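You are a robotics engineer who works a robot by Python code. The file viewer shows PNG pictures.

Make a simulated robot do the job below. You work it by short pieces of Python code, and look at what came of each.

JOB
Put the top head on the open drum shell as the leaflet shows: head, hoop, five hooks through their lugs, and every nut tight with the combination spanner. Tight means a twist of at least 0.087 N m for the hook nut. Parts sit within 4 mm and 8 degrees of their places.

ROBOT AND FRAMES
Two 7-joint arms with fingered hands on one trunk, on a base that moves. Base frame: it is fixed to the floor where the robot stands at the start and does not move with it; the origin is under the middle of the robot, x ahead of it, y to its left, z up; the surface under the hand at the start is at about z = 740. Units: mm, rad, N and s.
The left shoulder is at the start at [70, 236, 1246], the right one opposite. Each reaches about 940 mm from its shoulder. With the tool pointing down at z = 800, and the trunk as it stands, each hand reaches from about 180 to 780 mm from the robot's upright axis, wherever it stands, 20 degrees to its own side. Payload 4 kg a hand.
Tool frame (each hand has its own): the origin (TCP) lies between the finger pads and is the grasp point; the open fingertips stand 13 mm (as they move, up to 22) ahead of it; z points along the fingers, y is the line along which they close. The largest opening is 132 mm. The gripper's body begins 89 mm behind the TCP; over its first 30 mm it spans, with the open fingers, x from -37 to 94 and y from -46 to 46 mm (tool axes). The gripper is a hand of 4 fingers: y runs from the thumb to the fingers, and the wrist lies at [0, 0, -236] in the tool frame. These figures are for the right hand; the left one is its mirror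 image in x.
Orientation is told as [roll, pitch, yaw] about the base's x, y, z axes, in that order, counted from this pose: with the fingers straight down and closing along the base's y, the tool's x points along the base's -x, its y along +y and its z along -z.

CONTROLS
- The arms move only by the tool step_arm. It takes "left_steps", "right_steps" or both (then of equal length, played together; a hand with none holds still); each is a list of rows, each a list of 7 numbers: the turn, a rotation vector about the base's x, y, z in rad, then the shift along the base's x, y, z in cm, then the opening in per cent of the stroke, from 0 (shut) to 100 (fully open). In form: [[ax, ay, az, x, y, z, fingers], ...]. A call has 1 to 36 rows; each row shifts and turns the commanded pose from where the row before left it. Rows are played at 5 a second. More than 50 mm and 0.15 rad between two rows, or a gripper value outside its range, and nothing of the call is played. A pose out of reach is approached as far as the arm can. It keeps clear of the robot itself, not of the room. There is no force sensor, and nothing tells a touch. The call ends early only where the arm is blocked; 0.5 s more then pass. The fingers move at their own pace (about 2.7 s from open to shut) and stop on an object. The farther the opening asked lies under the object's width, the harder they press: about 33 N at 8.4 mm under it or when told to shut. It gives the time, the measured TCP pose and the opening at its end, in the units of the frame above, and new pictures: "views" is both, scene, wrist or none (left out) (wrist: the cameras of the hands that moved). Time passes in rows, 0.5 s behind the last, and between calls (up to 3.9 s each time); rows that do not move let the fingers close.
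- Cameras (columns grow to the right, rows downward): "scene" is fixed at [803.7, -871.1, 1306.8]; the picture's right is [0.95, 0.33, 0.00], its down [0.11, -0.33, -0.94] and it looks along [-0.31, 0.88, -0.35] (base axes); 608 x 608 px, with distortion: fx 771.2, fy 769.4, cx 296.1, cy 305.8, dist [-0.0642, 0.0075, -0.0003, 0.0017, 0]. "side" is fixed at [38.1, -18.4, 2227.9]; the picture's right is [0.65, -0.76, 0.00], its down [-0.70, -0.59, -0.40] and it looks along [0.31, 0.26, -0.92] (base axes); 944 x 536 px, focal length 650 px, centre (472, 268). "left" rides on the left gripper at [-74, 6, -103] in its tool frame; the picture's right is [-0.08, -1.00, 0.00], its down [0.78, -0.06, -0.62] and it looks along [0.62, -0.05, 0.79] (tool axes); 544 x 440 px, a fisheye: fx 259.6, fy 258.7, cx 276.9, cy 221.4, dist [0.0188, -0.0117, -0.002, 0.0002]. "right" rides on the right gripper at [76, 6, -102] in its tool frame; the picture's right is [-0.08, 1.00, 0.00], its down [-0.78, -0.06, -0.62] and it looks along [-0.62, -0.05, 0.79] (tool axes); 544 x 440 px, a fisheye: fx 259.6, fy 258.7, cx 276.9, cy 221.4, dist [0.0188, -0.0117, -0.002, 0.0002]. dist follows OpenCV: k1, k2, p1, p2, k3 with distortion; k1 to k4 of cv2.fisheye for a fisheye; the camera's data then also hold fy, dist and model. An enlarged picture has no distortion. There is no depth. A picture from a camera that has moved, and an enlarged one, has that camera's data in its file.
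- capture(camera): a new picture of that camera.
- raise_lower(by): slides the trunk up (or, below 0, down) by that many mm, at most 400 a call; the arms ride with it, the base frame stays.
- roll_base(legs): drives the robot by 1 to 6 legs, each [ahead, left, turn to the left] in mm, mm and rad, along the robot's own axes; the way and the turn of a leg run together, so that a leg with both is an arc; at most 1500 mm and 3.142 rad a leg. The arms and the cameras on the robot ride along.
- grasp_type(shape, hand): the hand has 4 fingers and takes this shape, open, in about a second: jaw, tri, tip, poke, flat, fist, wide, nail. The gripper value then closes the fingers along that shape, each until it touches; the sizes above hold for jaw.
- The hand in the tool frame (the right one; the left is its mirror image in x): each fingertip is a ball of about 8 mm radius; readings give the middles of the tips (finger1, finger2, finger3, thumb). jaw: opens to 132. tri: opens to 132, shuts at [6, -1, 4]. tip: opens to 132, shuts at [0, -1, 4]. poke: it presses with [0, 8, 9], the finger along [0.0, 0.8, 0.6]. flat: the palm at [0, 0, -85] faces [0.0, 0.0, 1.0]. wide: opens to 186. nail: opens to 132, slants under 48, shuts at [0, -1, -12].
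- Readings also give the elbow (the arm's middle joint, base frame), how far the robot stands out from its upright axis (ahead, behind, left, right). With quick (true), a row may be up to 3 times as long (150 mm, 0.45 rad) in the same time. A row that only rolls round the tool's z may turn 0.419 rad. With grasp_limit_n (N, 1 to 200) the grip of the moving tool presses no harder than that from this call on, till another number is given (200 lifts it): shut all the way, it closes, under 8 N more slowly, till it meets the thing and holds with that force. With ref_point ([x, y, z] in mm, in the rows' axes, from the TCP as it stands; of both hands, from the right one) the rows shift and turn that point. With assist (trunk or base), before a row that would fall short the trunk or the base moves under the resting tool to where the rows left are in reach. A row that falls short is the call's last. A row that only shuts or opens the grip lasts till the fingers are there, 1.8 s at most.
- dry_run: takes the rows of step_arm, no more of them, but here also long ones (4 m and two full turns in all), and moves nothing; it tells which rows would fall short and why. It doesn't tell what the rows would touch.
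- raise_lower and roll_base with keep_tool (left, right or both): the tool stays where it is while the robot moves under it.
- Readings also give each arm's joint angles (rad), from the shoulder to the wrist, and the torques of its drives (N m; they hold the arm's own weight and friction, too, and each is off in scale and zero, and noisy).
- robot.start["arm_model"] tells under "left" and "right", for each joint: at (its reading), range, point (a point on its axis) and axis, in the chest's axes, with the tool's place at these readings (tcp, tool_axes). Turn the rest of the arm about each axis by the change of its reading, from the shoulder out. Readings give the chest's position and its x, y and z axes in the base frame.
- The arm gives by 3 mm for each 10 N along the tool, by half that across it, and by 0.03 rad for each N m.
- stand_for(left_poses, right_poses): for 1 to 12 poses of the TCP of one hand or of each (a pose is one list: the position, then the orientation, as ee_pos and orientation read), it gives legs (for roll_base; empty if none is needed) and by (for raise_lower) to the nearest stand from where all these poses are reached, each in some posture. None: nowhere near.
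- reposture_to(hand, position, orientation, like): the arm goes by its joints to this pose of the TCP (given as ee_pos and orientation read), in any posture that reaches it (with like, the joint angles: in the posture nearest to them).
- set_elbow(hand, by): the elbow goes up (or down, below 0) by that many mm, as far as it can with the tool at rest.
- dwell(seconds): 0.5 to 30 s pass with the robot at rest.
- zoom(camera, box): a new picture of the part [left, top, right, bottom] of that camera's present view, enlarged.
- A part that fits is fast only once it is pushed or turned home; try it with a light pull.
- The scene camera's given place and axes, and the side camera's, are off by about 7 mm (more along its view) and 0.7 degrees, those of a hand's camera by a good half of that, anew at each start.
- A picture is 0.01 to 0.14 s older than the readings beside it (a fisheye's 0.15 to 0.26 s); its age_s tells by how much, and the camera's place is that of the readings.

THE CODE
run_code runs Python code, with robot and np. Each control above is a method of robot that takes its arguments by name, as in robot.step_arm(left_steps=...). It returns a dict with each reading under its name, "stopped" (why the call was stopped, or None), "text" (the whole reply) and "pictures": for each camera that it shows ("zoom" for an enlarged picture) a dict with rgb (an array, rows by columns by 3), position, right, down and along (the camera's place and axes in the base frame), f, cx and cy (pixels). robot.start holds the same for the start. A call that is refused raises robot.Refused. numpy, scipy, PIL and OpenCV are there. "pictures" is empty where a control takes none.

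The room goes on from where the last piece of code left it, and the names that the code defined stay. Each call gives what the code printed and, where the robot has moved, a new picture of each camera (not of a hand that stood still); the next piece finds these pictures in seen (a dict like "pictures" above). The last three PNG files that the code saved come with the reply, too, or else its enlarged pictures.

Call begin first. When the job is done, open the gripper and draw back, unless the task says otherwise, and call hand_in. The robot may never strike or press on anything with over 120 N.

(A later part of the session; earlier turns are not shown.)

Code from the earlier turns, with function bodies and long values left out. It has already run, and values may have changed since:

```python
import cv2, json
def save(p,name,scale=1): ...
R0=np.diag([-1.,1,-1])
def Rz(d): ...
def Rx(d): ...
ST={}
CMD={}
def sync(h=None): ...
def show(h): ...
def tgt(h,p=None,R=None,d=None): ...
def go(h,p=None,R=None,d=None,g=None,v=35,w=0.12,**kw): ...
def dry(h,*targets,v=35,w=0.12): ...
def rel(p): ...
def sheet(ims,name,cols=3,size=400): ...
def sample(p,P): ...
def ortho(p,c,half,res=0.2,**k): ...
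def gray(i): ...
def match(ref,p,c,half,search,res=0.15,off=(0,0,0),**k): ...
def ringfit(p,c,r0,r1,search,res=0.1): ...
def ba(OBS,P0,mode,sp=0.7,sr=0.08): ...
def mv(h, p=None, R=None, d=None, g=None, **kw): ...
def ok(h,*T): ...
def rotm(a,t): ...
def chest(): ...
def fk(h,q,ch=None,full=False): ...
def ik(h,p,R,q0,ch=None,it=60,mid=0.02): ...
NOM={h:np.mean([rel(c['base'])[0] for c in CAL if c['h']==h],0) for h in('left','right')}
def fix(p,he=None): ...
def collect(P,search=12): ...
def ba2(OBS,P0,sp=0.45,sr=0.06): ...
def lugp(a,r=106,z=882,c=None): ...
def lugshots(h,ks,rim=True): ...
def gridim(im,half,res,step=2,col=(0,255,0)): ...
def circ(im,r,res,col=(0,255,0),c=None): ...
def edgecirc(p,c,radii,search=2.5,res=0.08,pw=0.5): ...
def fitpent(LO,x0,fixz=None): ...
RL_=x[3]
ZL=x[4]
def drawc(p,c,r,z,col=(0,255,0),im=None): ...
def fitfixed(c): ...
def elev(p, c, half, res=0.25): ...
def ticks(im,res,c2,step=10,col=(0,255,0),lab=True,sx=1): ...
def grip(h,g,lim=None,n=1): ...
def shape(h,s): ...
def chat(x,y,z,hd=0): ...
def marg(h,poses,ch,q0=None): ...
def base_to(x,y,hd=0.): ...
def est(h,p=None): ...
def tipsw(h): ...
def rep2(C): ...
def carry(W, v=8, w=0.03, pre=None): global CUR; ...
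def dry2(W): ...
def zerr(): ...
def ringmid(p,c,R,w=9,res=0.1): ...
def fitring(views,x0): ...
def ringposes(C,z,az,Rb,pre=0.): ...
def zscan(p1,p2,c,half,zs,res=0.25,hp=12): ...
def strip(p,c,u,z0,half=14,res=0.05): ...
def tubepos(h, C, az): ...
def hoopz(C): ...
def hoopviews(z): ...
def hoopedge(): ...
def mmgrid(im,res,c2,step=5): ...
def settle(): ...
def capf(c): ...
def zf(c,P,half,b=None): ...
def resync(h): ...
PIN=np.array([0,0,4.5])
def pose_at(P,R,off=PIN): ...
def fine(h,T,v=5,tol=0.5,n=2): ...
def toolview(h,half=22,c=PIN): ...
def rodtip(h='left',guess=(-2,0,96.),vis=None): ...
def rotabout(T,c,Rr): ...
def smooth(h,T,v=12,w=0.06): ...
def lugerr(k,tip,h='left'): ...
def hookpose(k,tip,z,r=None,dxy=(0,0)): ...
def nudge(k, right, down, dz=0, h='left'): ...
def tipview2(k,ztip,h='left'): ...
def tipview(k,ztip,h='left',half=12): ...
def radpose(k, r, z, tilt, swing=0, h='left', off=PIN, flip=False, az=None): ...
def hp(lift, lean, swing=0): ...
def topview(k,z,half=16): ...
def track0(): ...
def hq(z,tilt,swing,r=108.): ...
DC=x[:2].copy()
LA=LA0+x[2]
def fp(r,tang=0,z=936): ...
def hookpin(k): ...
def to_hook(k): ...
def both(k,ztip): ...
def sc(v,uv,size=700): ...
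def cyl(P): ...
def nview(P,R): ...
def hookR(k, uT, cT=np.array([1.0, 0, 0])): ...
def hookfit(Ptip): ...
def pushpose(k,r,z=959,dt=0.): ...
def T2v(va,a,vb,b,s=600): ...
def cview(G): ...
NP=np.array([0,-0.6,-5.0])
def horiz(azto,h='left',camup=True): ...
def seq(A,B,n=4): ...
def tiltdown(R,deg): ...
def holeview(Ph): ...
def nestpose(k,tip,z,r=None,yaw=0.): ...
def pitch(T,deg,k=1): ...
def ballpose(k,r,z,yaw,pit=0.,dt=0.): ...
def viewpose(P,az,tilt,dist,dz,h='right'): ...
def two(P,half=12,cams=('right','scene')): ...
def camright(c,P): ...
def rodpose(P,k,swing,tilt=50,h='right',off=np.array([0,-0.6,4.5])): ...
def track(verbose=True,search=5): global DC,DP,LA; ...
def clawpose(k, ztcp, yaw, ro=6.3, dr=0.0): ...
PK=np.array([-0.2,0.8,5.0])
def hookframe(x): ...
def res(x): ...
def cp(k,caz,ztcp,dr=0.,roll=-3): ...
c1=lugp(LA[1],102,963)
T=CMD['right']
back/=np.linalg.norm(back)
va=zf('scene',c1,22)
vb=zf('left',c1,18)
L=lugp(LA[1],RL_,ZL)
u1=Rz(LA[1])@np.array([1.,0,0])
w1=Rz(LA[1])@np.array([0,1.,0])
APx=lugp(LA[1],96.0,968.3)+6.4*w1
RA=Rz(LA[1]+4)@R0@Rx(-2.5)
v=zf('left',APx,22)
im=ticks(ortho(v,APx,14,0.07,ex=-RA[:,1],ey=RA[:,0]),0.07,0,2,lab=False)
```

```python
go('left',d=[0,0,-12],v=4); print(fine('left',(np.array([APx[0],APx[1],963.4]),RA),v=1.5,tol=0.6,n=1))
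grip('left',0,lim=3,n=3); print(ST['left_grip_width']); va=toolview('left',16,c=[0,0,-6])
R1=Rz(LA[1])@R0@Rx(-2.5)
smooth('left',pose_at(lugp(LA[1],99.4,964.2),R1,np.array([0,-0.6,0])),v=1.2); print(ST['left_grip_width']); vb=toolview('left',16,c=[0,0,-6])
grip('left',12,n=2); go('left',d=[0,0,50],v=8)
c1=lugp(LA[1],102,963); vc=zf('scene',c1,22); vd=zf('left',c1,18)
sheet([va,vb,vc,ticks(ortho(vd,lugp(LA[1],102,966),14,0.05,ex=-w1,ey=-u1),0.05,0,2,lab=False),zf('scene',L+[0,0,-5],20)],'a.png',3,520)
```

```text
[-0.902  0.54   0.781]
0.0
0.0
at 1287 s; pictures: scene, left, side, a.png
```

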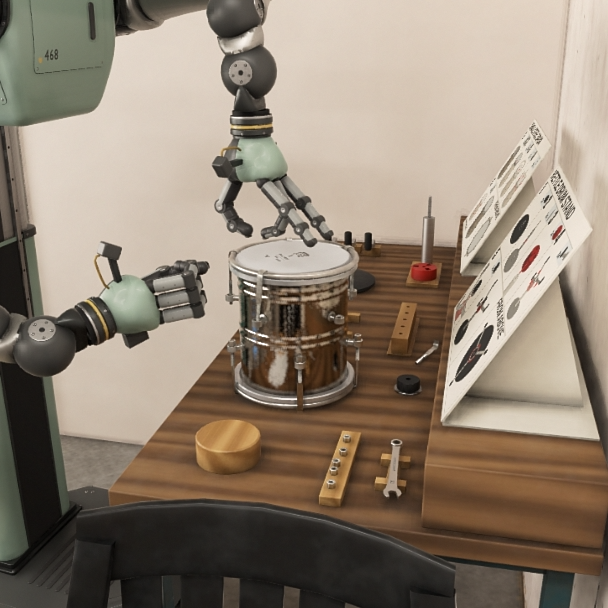

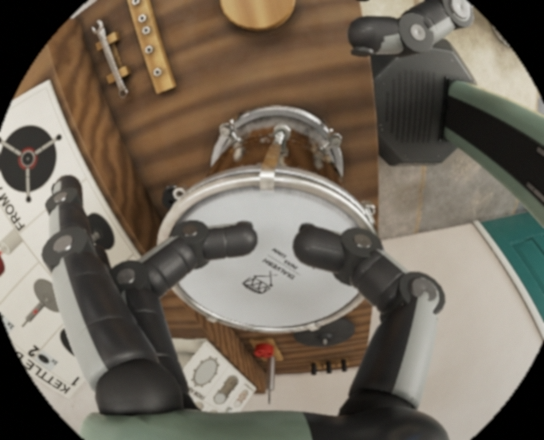

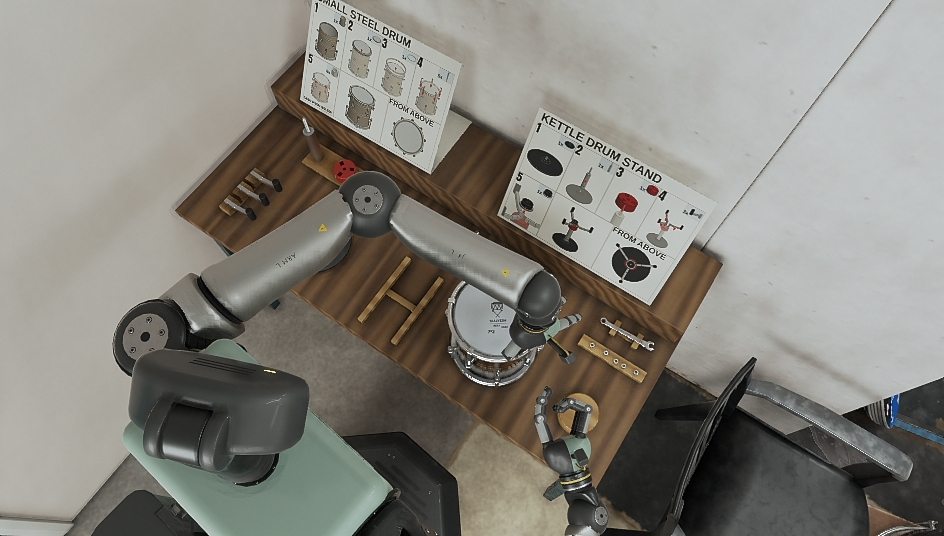

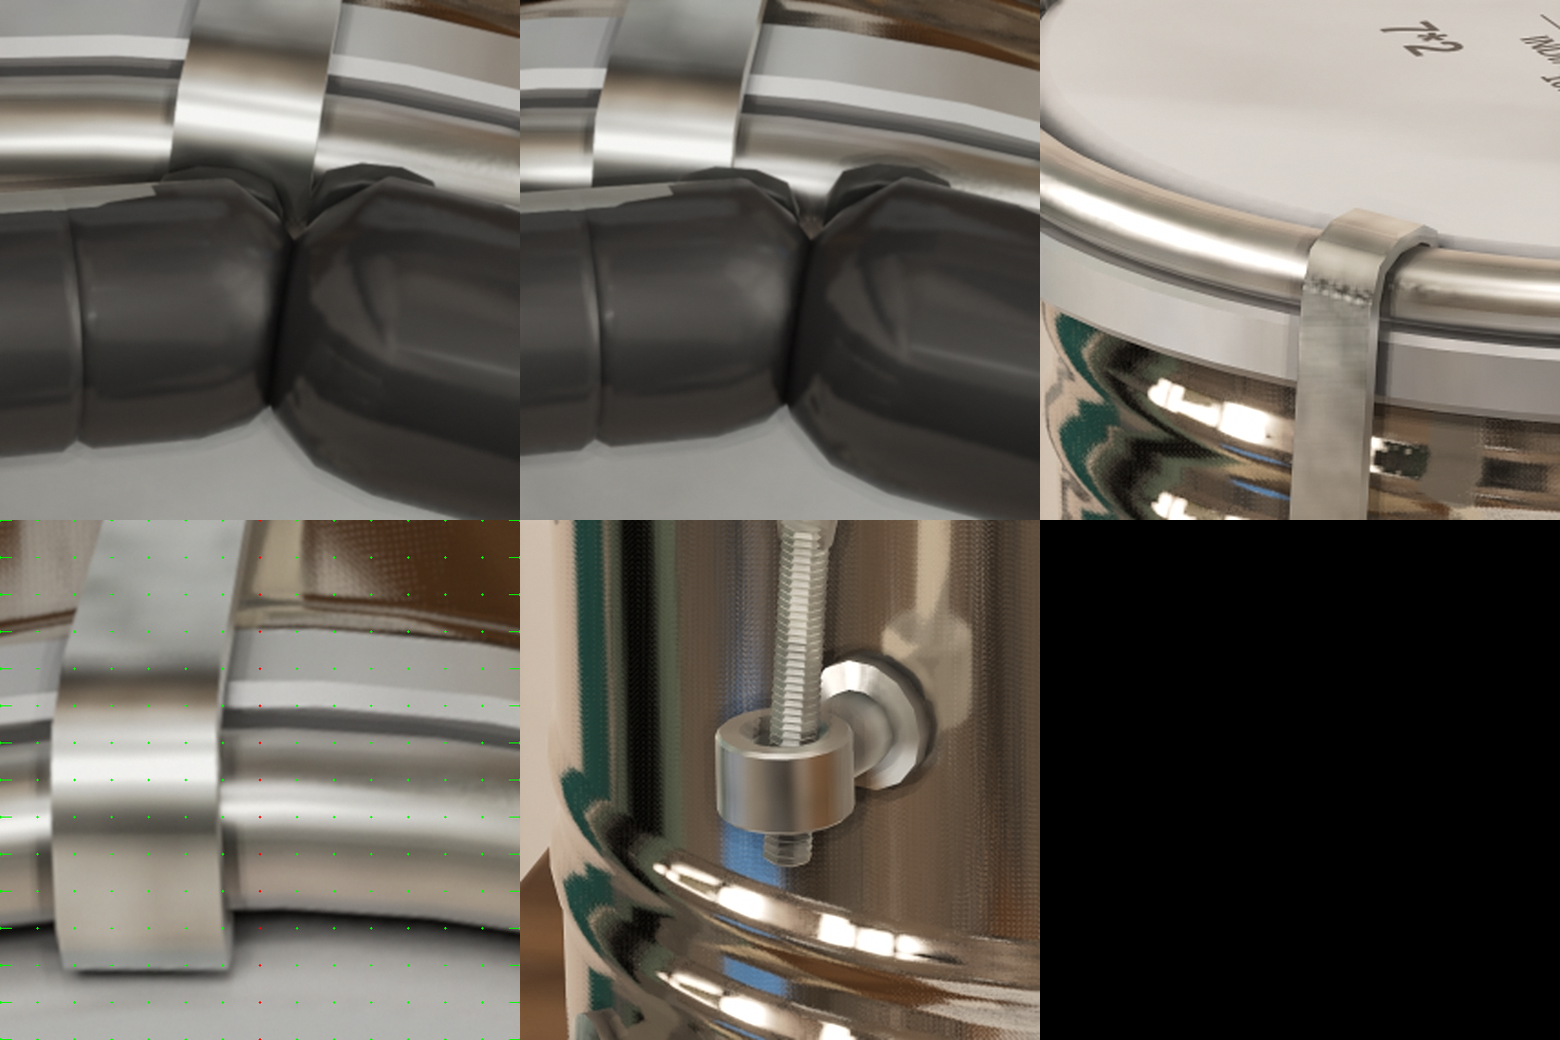

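```python
shape('right','tip'); grip('right',14,n=2); print(ST['right_fingertips'])
def fork(k,dt,r=105.3,z=926,h='right',tilt=55,swing=0):
    return pose_at(lugp(LA[k],r,z)+dt*(Rz(LA[k])@np.array([0,1.,0])),radpose(k,r,z,tilt,swing,h)[1],np.array([0,0,4.0]))
print(ok('right',fork(1,3,r=170,z=950),fork(1,3)))
mv('right',*fork(1,3,r=170,z=950),v=25,w=0.12); go('right',*fork(1,3,r=125),v=12); resync('right'); print(fine('right',fork(1,2),v=4))
ys=ST['right_fingertips'][3][1]+9.3; print(ys)
va=toolview('right',25)
go('right',*fork(1,4.3+ys+1.0),v=1); vb=toolview('right',25); vd=zf('left',c1,18)
sheet([va,vb,ticks(ortho(vd,lugp(LA[1],102,966),14,0.05,ex=-w1,ey=-u1),0.05,0,2,lab=False)],'a.png',3,520)
```

```text
[[22.6, 103.2, -11.9], [0.2, 17.0, 5.2], [-23.6, 99.4, -8.6], [-0.5, -19.5, 2.6]]
right hand would fall short: row 1, 2 (row 1: joint 5, 7 at its end (1 is at the shoulder); short by 32.0 mm and 1.763 rad; another posture of the arm reaches the last pose; with assist the robot looks for a place from which the rows are in reach)
right fingertips at the last pose, as now bent (base frame): [[291.0, 119.0, 915.0], [381.0, 129.0, 924.0], [300.0, 147.0, 951.0], [416.0, 120.0, 925.0]]
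False
[-24.501 -25.396  18.711]
-10.2
at 1303 s; pictures: scene, right, side, a.png
```

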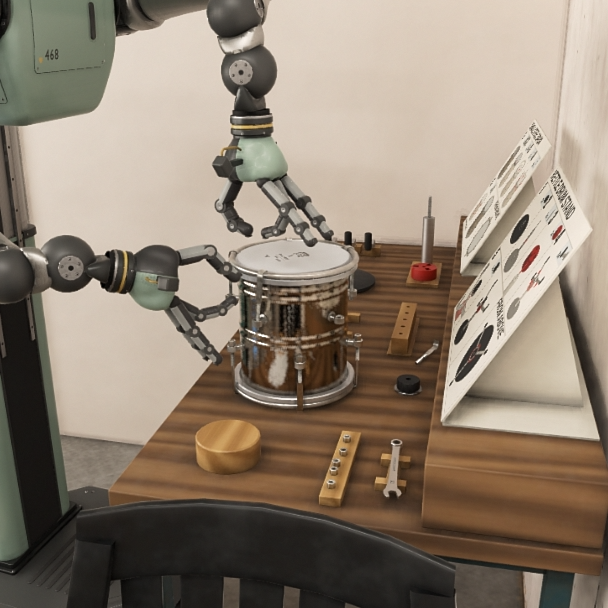

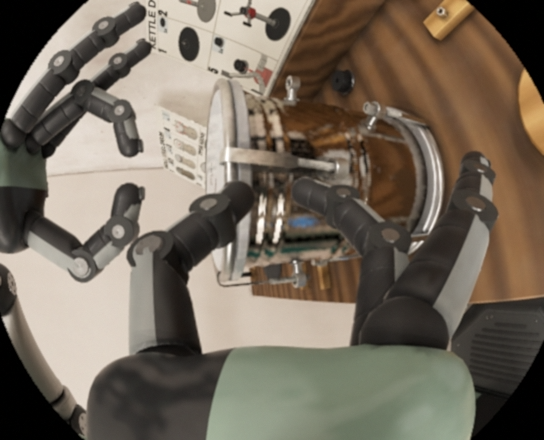

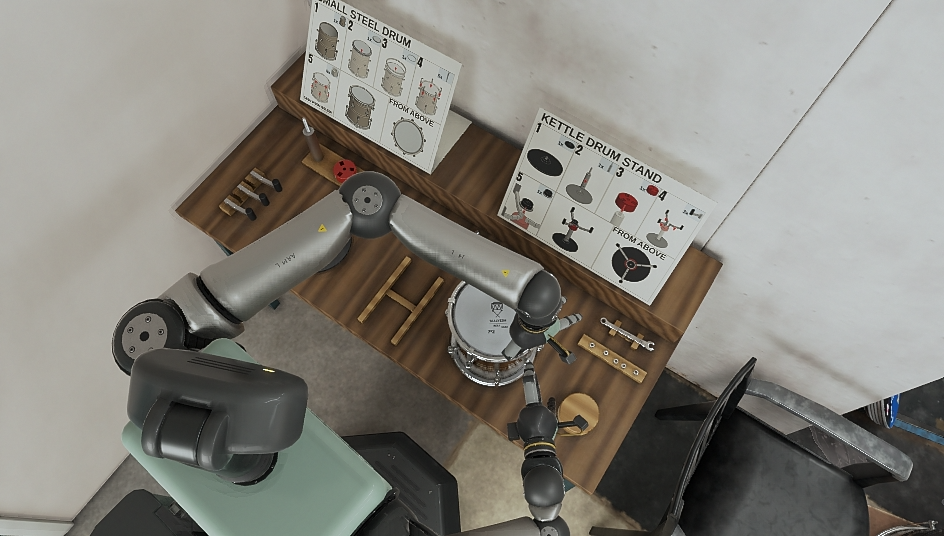

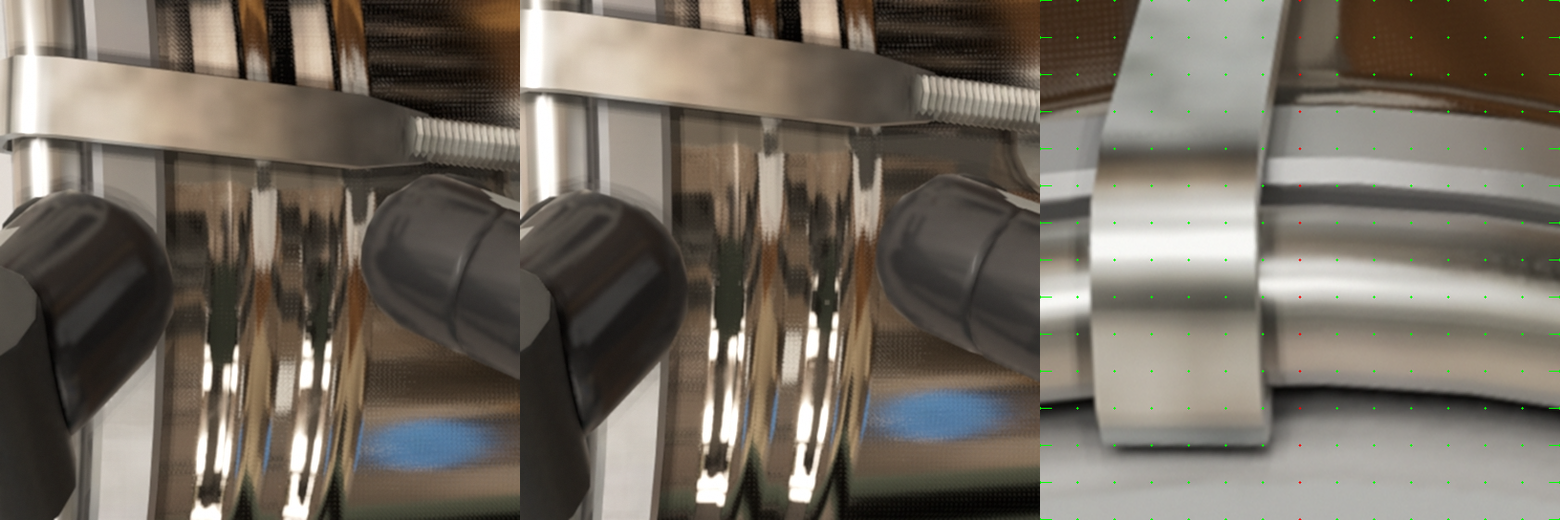

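```python
def safe(h,*T,v=25,w=0.12,g=None):
    assert ok(h,*T),'not reachable'
    for a,b in T: go(h,a,b,v=v,w=w,g=g)
sync('right'); t,R=CMD['right']; print(R,ST['right_joint angles'])
safe('right',(t-R[:,2]*90+[0,0,20],R),v=15)
t,R=CMD['right']; Rt=fork(1,3)[1]
for sgn in (1,-1):
    W=[(t,R@Rz(sgn*a)) for a in (90,180,250)]
    print(sgn,dry('right',*W)[:120])
track()
```

```text
[[ 0.701 -0.037  0.712]
 [-0.672 -0.368  0.642]
 [ 0.239 -0.929 -0.283]] [-0.194, -0.201, 0.646, 1.97, -1.445, -0.344, 3.009]
right hand would fall short: row 1 (row 1: joint 5, 7 at its end (1 is at the shoulder); short by 98.0 mm and 0.0 rad; another posture of the arm reaches the last pose; with assist the robot looks for a place from which the rows are in reach)
right fingertips at the last pose, as now bent (base frame): [[304.0, -22.0, 904.0], [304.0, 36.0, 974.0], [272.0, 10.0, 894.0], [304.0, 48.0, 1008.0]]
Traceback (most recent call last):
  File "code168", line 6, in <module>
    safe('right',(t-R[:,2]*90+[0,0,20],R),v=15)
    ~~~~^^^^^^^^^^^^^^^^^^^^^^^^^^^^^^^^^^^^^^^
  File "code168", line 3, in safe
    assert ok(h,*T),'not reachable'
           ~~^^^^^^
AssertionError: not reachable
at 1303 s; pictures: scene, side
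```

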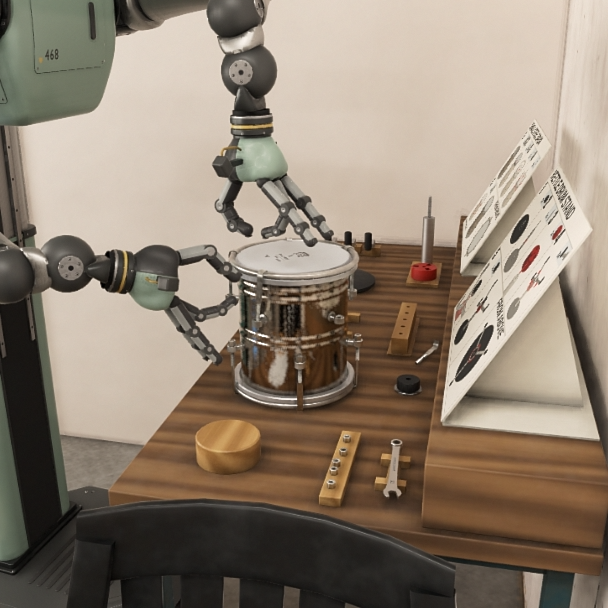

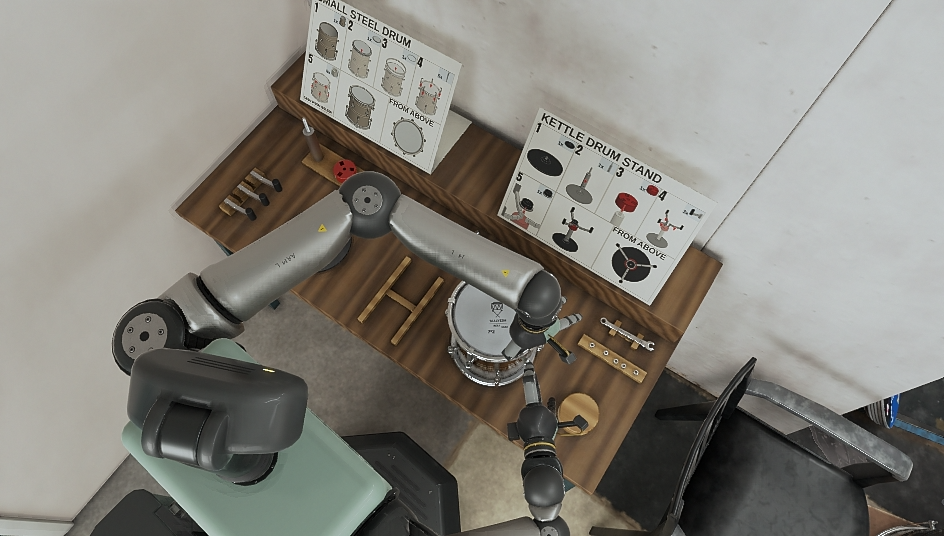

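```python
print(ST['right_elbow'])
for d in ([-10,-70,0],[-40,-60,0],[0,-80,20],[-30,-70,-20]):
    for roll in (-30,30):
        for yw in (0,-15):
            T=(t+d,Rz(yw)@R@Rz(roll)); s=dry('right',T); print(d,roll,yw,s[:22] if s.startswith('every') else s[25:110])
```

```text
[-78.8, 67.4, 1008.6]
[-10, -70, 0] -30 0 every row is in reach

[-10, -70, 0] -30 -15 every row is in reach

[-10, -70, 0] 30 0 rt: row 1 (row 1: joint 5, 7 at its end (1 is at the shoulder); short by 71.0 mm and 
[-10, -70, 0] 30 -15 rt: row 1 (row 1: joint 5, 7 at its end (1 is at the shoulder); short by 71.0 mm and 
[-40, -60, 0] -30 0 every row is in reach

[-40, -60, 0] -30 -15 every row is in reach

[-40, -60, 0] 30 0 rt: row 1 (row 1: joint 5, 7 at its end (1 is at the shoulder); short by 72.0 mm and 
[-40, -60, 0] 30 -15 rt: row 1 (row 1: joint 5, 7 at its end (1 is at the shoulder); short by 72.0 mm and 
[0, -80, 20] -30 0 every row is in reach

[0, -80, 20] -30 -15 every row is in reach

[0, -80, 20] 30 0 rt: row 1 (row 1: joint 5, 7 at its end (1 is at the shoulder); short by 82.0 mm and 
[0, -80, 20] 30 -15 rt: row 1 (row 1: joint 5, 7 at its end (1 is at the shoulder); short by 82.0 mm and 
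[-30, -70, -20] -30 0 every row is in reach

[-30, -70, -20] -30 -15 every row is in reach

[-30, -70, -20] 30 0 rt: row 1 (row 1: joint 5, 7 at its end (1 is at the shoulder); short by 79.0 mm and 
[-30, -70, -20] 30 -15 rt: row 1 (row 1: joint 5, 7 at its end (1 is at the shoulder); short by 79.0 mm and
at 1303 s; pictures: scene, side
```

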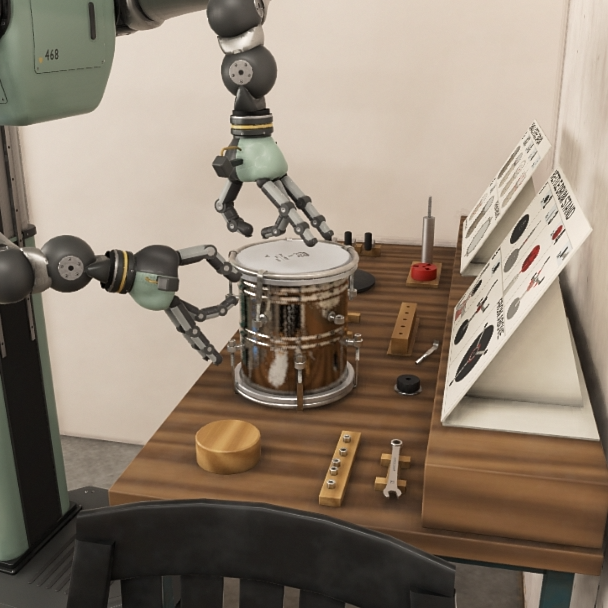

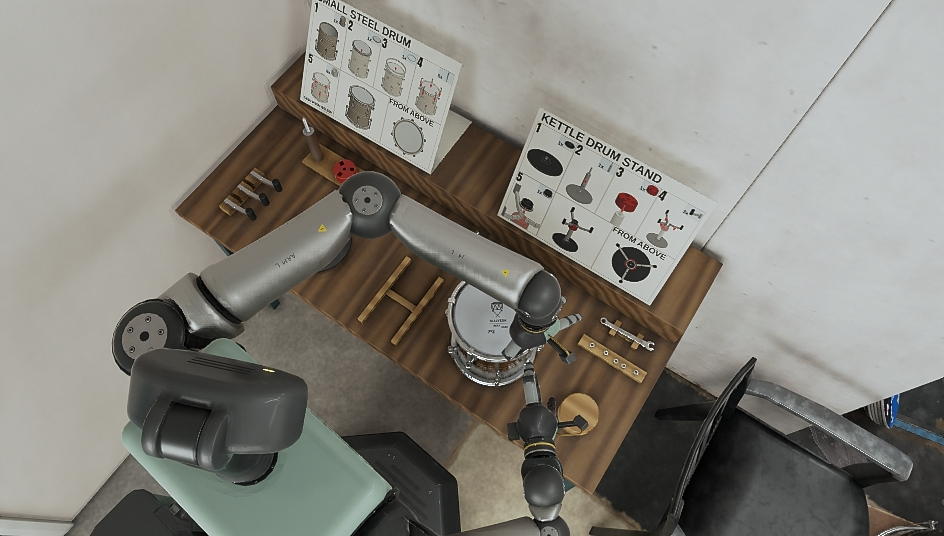

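```python
p2=t+[-35,-75,0]
safe('right',(p2,R@Rz(-30)),v=12,w=0.08)
W=[(p2,R@Rz(-a)) for a in (100,170,230)]+[fork(1,3,r=180,z=950)]
safe('right',*W,v=20,w=0.14); show('right'); print(ST['right_elbow'])
track()
safe('right',fork(1,3,r=125),v=12); resync('right'); print(fine('right',fork(1,2),v=4))
ys=ST['right_fingertips'][3][1]+9.3; print(ys)
va=toolview('right',25)
save(va,'a.png')
```

```text
right pos [383.   49.6 950.2] ori [  0.286 -55.061  78.323] w 19.0 err [ 0.577  0.772 -2.094] [0.093 0.148 0.128] q [ 0.258  0.883 -0.3    1.696 -1.234  0.204 -1.122]
[46.9, -247.7, 1139.1]
drum [416.259 228.954   0.479] change [ 0.016 -0.029 -0.002] res 0.02 [0.79, 0.86, 0.4]
[ 0.102  0.451 -0.425]
-10.2
at 1320 s; pictures: scene, right, side, a.png
```

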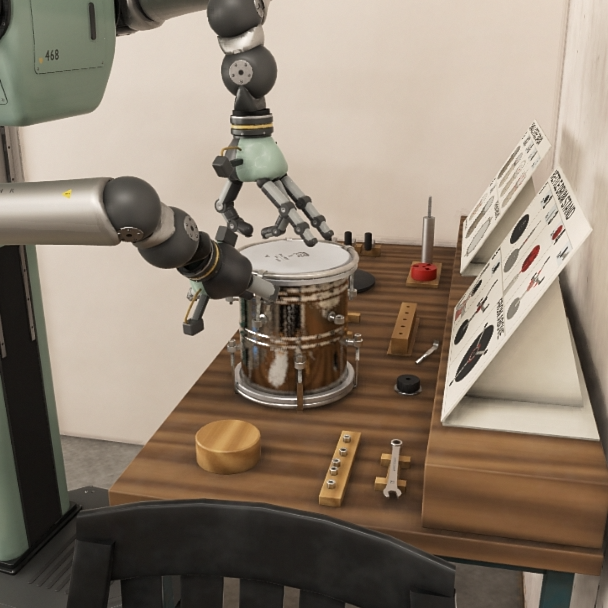

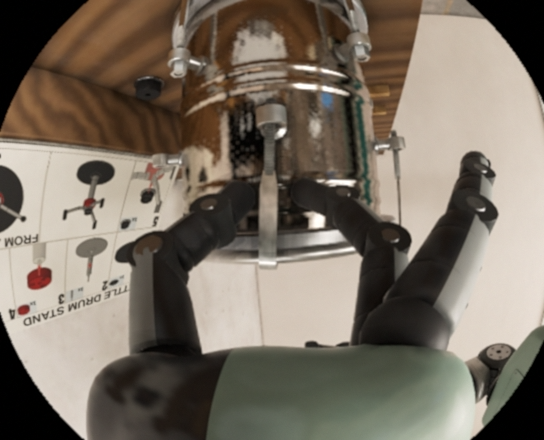

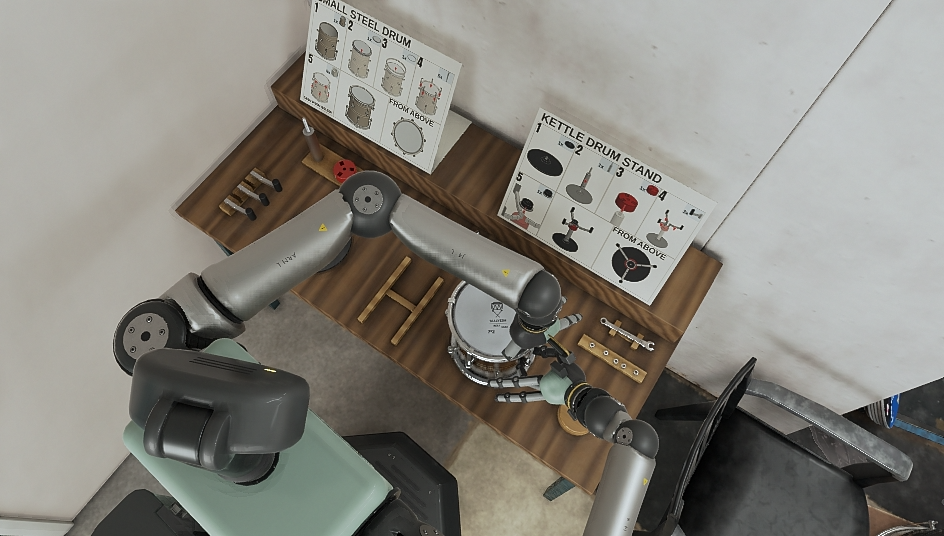

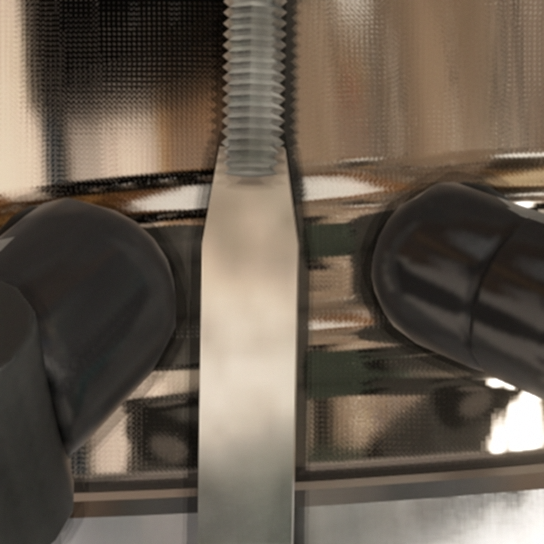

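```python
go('right',d=-w1*5.6,v=1); vd=zf('left',c1,18); i1=ticks(ortho(vd,lugp(LA[1],102,966),14,0.05,ex=-w1,ey=-u1),0.05,0,2,lab=False)
vr=zf('right',L+[0,0,35],55); i2=ticks(ortho(vr,lugp(LA[1],106,920),(20,55),0.15,ex=w1,ey=(0,0,-1)),0.15,920,5)
sheet([i1,i2],'a.png',2,700)
```

```text
at 1321 s; pictures: scene, right, side, a.png
```

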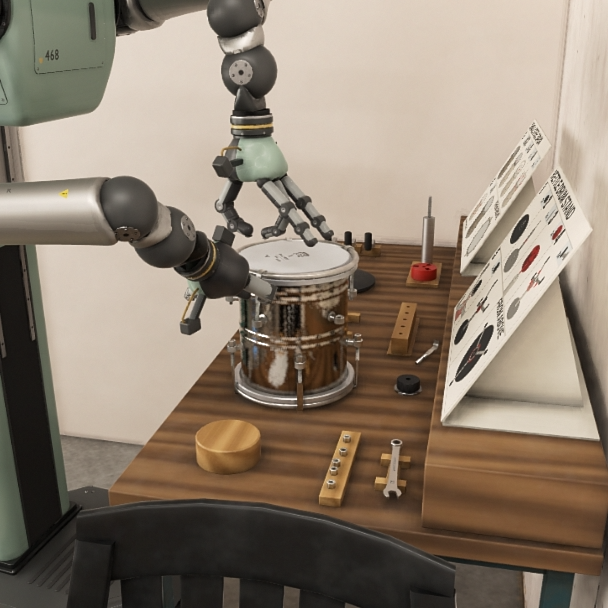

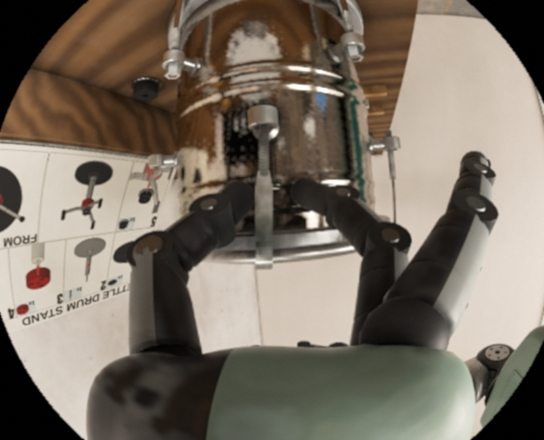

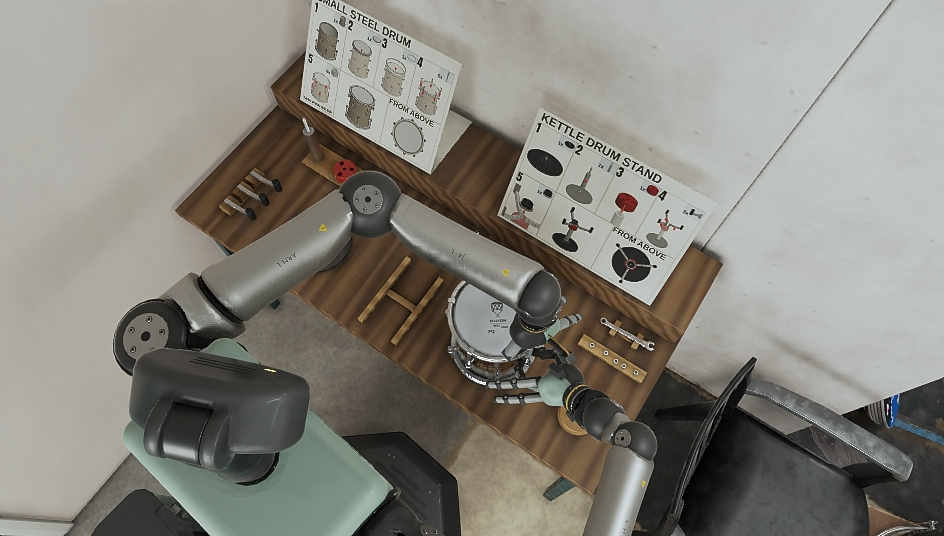

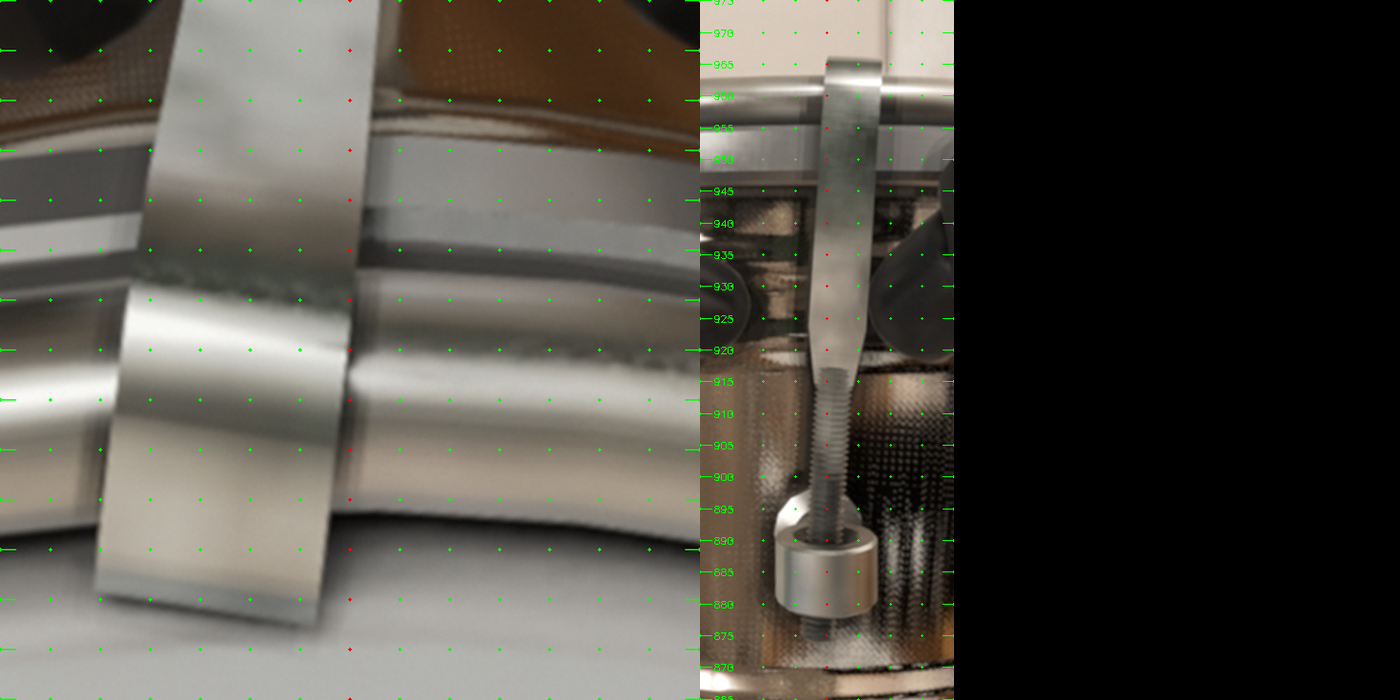

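```python
go('right',d=-w1*2.3,v=0.8); vd=zf('left',c1,18); i1=ticks(ortho(vd,lugp(LA[1],102,966),14,0.05,ex=-w1,ey=-u1),0.05,0,2,lab=False)
go('right',d=w1*4.5,v=1.5); go('right',d=u1*35,v=8)
vd=zf('left',c1,18); i2=ticks(ortho(vd,lugp(LA[1],102,966),14,0.05,ex=-w1,ey=-u1),0.05,0,2,lab=False)
vr=zf('right',L+[0,0,35],55); i3=ticks(ortho(vr,lugp(LA[1],106,920),(20,55),0.15,ex=w1,ey=(0,0,-1)),0.15,920,5)
sheet([i1,i2,i3],'a.png',3,600)
```

```text
at 1325 s; pictures: scene, right, side, a.png
```

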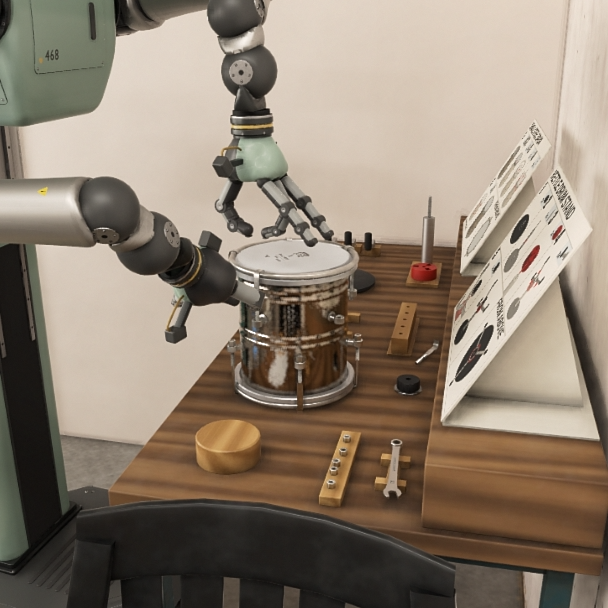

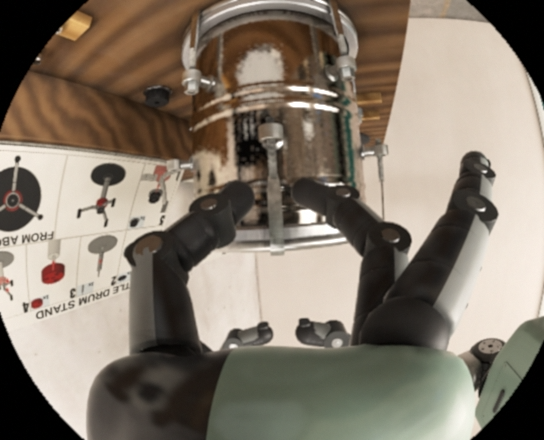

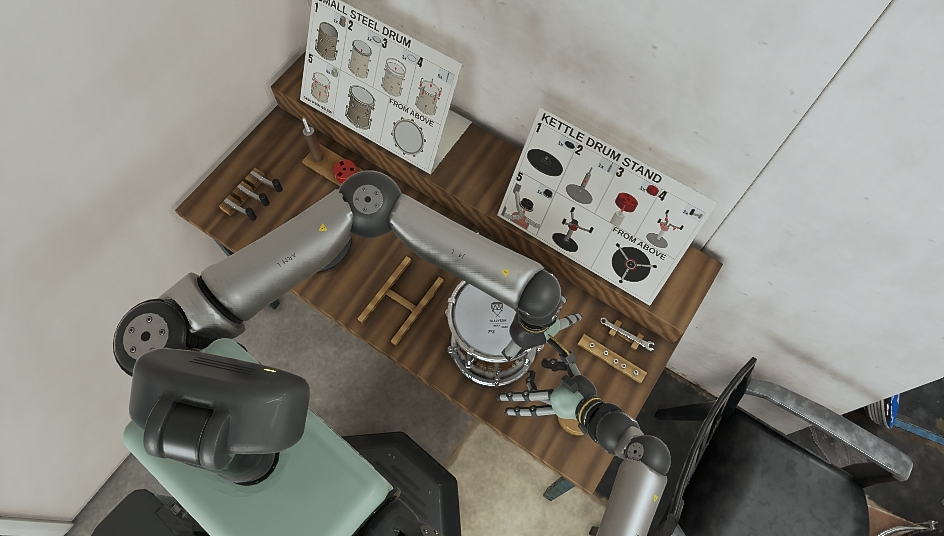

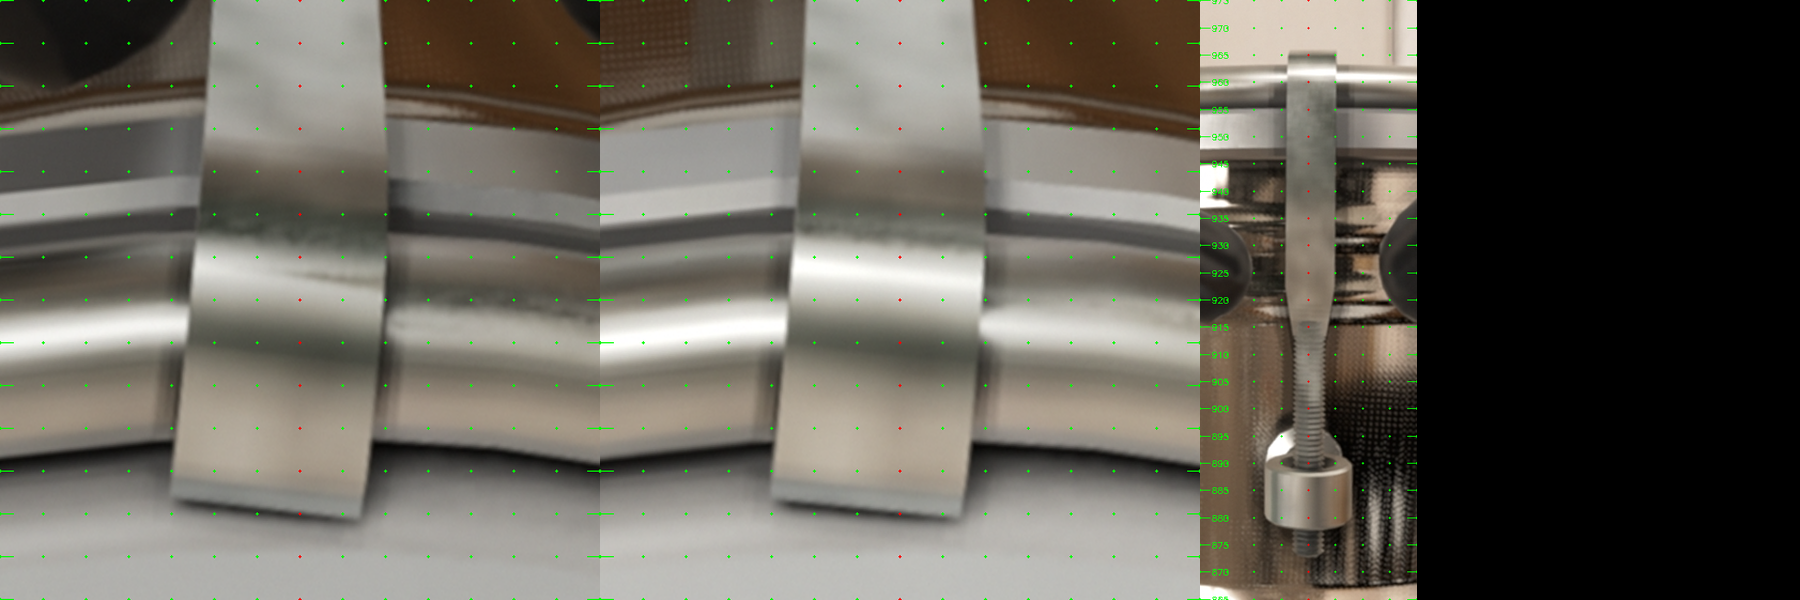

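```python
import time
print(PIN, NP, PK, R0, NOM)
print(ST.keys())
a=capf('scene'); b=capf('side')
save(a,'a.png',1.5); save(b,'b.png',1.5)
v=zf('side',[600,420,745],130); v2=zf('side',[590,0,760],110)
sheet([v,v2],'c.png',2,750)
show('left'); show('right')
```

```text
[0.  0.  4.5] [ 0.  -0.6 -5. ] [-0.2  0.8  5. ] [[-1.  0.  0.]
 [ 0.  1.  0.]
 [ 0.  0. -1.]] {'left': array([ -74.253,    5.363, -102.867]), 'right': array([  75.047,    6.089, -102.214])}
dict_keys(['stopped', 'time_s', 'left_ee_pos', 'left_orientation', 'left_grip_width', 'left_shape', 'left_fingertips', 'left_joint angles', 'left_joint torques', 'left_elbow', 'right_ee_pos', 'right_orientation', 'right_grip_width', 'right_shape', 'right_fingertips', 'right_joint angles', 'right_joint torques', 'right_elbow', 'trunk travel left (down, up)', 'robot x, y, heading', 'stands out', 'chest position', 'chest axes', "right joints allow a turn about the tool's z of", "left joints allow a turn about the tool's z of", 'right hand out of reach, approached as far as the arm can'])
left pos [ 395.6  130.8 1013.2] ori [   1.776   -0.344 -101.528] w 15.0 err [-1.294 -0.682 -1.026] [-0.192  0.778  0.04 ] q [ 1.735 -0.164 -1.868  1.311 -1.281  0.206  2.857]
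right pos [386.   90.6 928.7] ori [  0.172 -54.775  78.438] w 19.0 err [-0.086  2.024  0.406] [-0.201  0.142  0.151] q [ 0.284  0.808 -0.379  1.688 -1.182  0.12  -1.119]
at 1325 s; pictures: a.png, b.png, c.png
```

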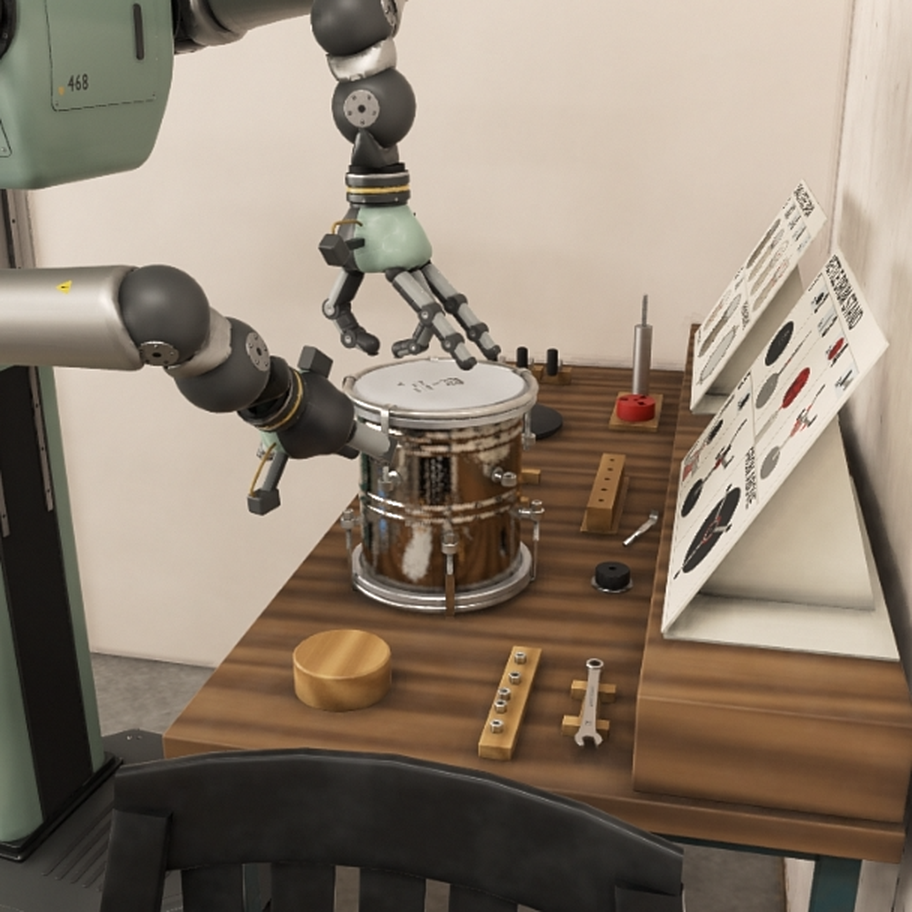

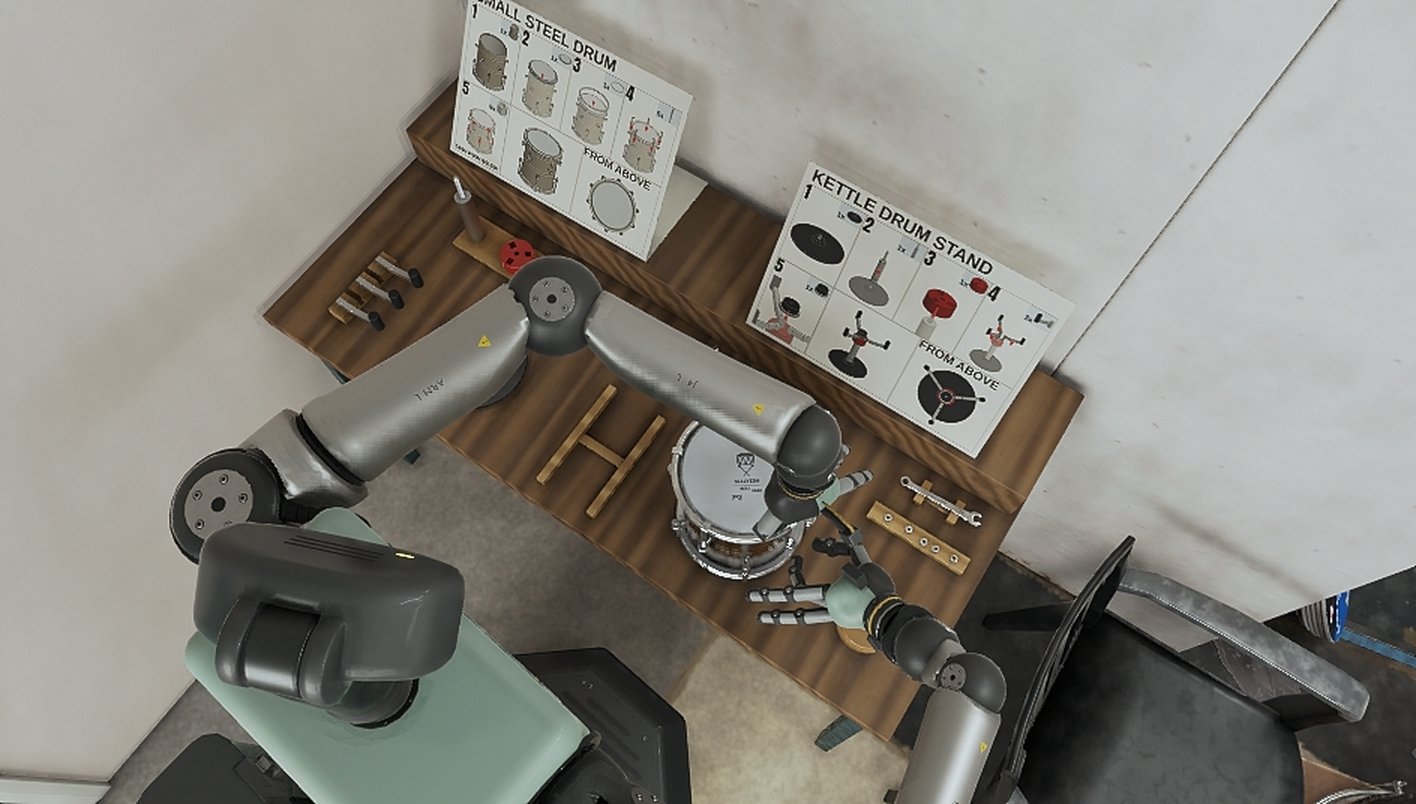

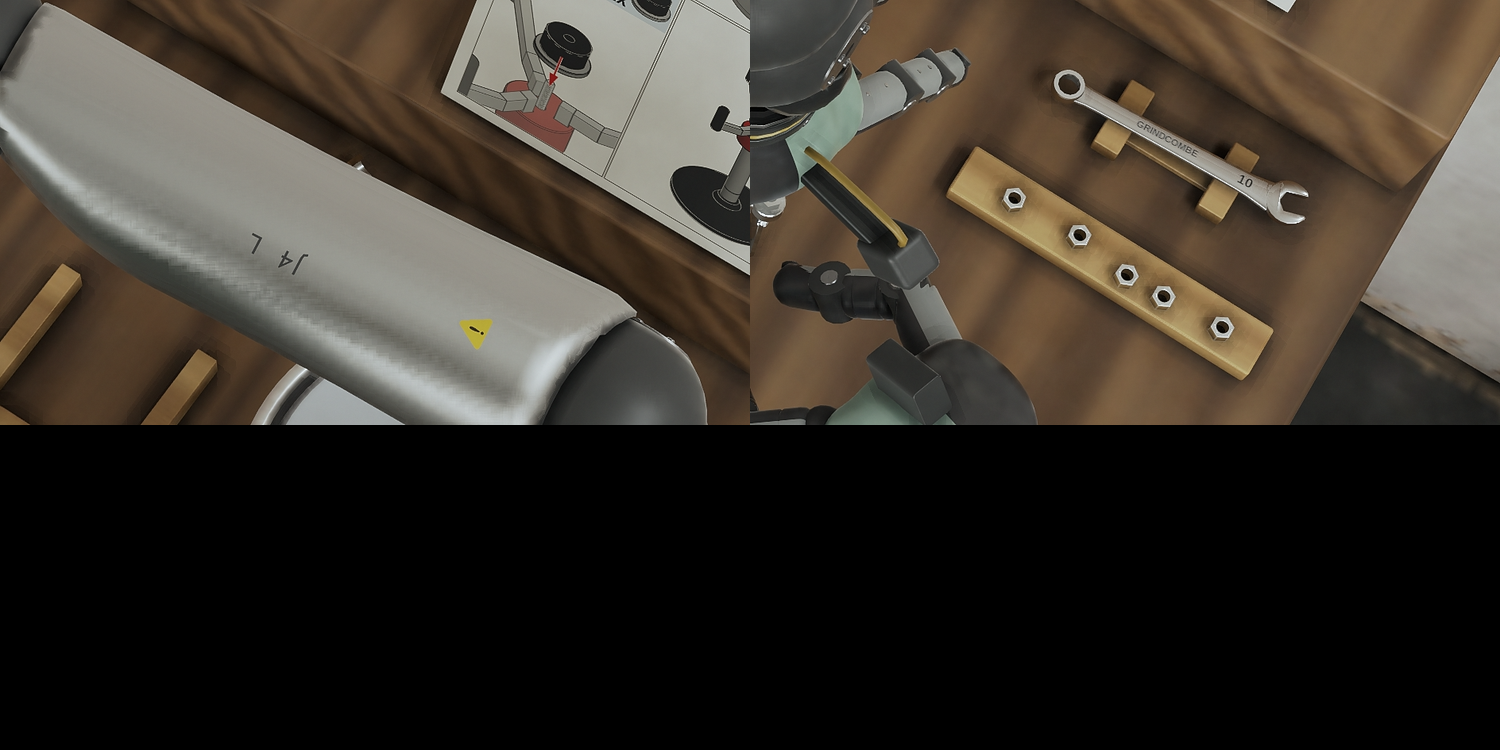

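```python
u1=Rz(LA[1])@np.array([1.,0,0])
safe('right',tgt('right',d=u1*60+[0,0,20]),v=20)
safe('right',tgt('right',d=[-40,-40,90]),v=30)
safe('left',tgt('left',d=[0,0,60]),v=25)
p=CMD['left'][0]
T=[(p+[-40,60,0],Rz(210)@R0),(p+[-80,150,0],Rz(150)@R0),(np.array([300,380,1060.]),Rz(90)@R0),(np.array([270,450,1040.]),Rz(50)@R0)]
safe('left',*T,v=35)
show('left');show('right')
b=capf('side'); v=zf('side',[540,480,745],260,b)
im=ortho(v,[540,480,740.3],240,0.4)
def gridlines(im,c,res,step=50):
    im=im.copy(); H,W=im.shape[:2]
    for x in np.arange(np.ceil((c[0]-H/2*res)/step)*step,c[0]+H/2*res,step):
        r=int(round((H-1)/2-(x-c[0])/res)); cv2.putText(im,'%d'%x,(2,r),0,0.45,(0,255,0),1)
        for y in np.arange(np.ceil((c[1]-W/2*res)/step)*step,c[1]+W/2*res,step):
            cc=int(round((W-1)/2-(y-c[1])/res)); cv2.circle(im,(cc,r),2,(0,255,0),-1); cv2.putText(im,'%d'%y,(cc,H-4),0,0.45,(0,255,0),1)
    return im
save(gridlines(im,[540,480],0.4),'a.png'); save(b,'b.png',1.3)
```

```text
left pos [ 270.1  449.  1039.2] ori [-0.286  0.    49.962] w 15.0 err [ 0.1 -1.  -0.8] [-0.184 -0.219 -0.038] q [ 2.112  0.738 -2.204  2.377 -1.117  0.091 -0.733]
right pos [ 333.9   -8.9 1037.8] ori [  0.057 -54.775  78.438] w 19.0 err [-0.15   1.304 -0.494] [-0.214  0.077  0.057] q [ 0.023  1.178 -0.037  1.932 -1.173  0.435 -0.955]
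at 1337 s; pictures: scene, right, left, side, a.png, b.png
```

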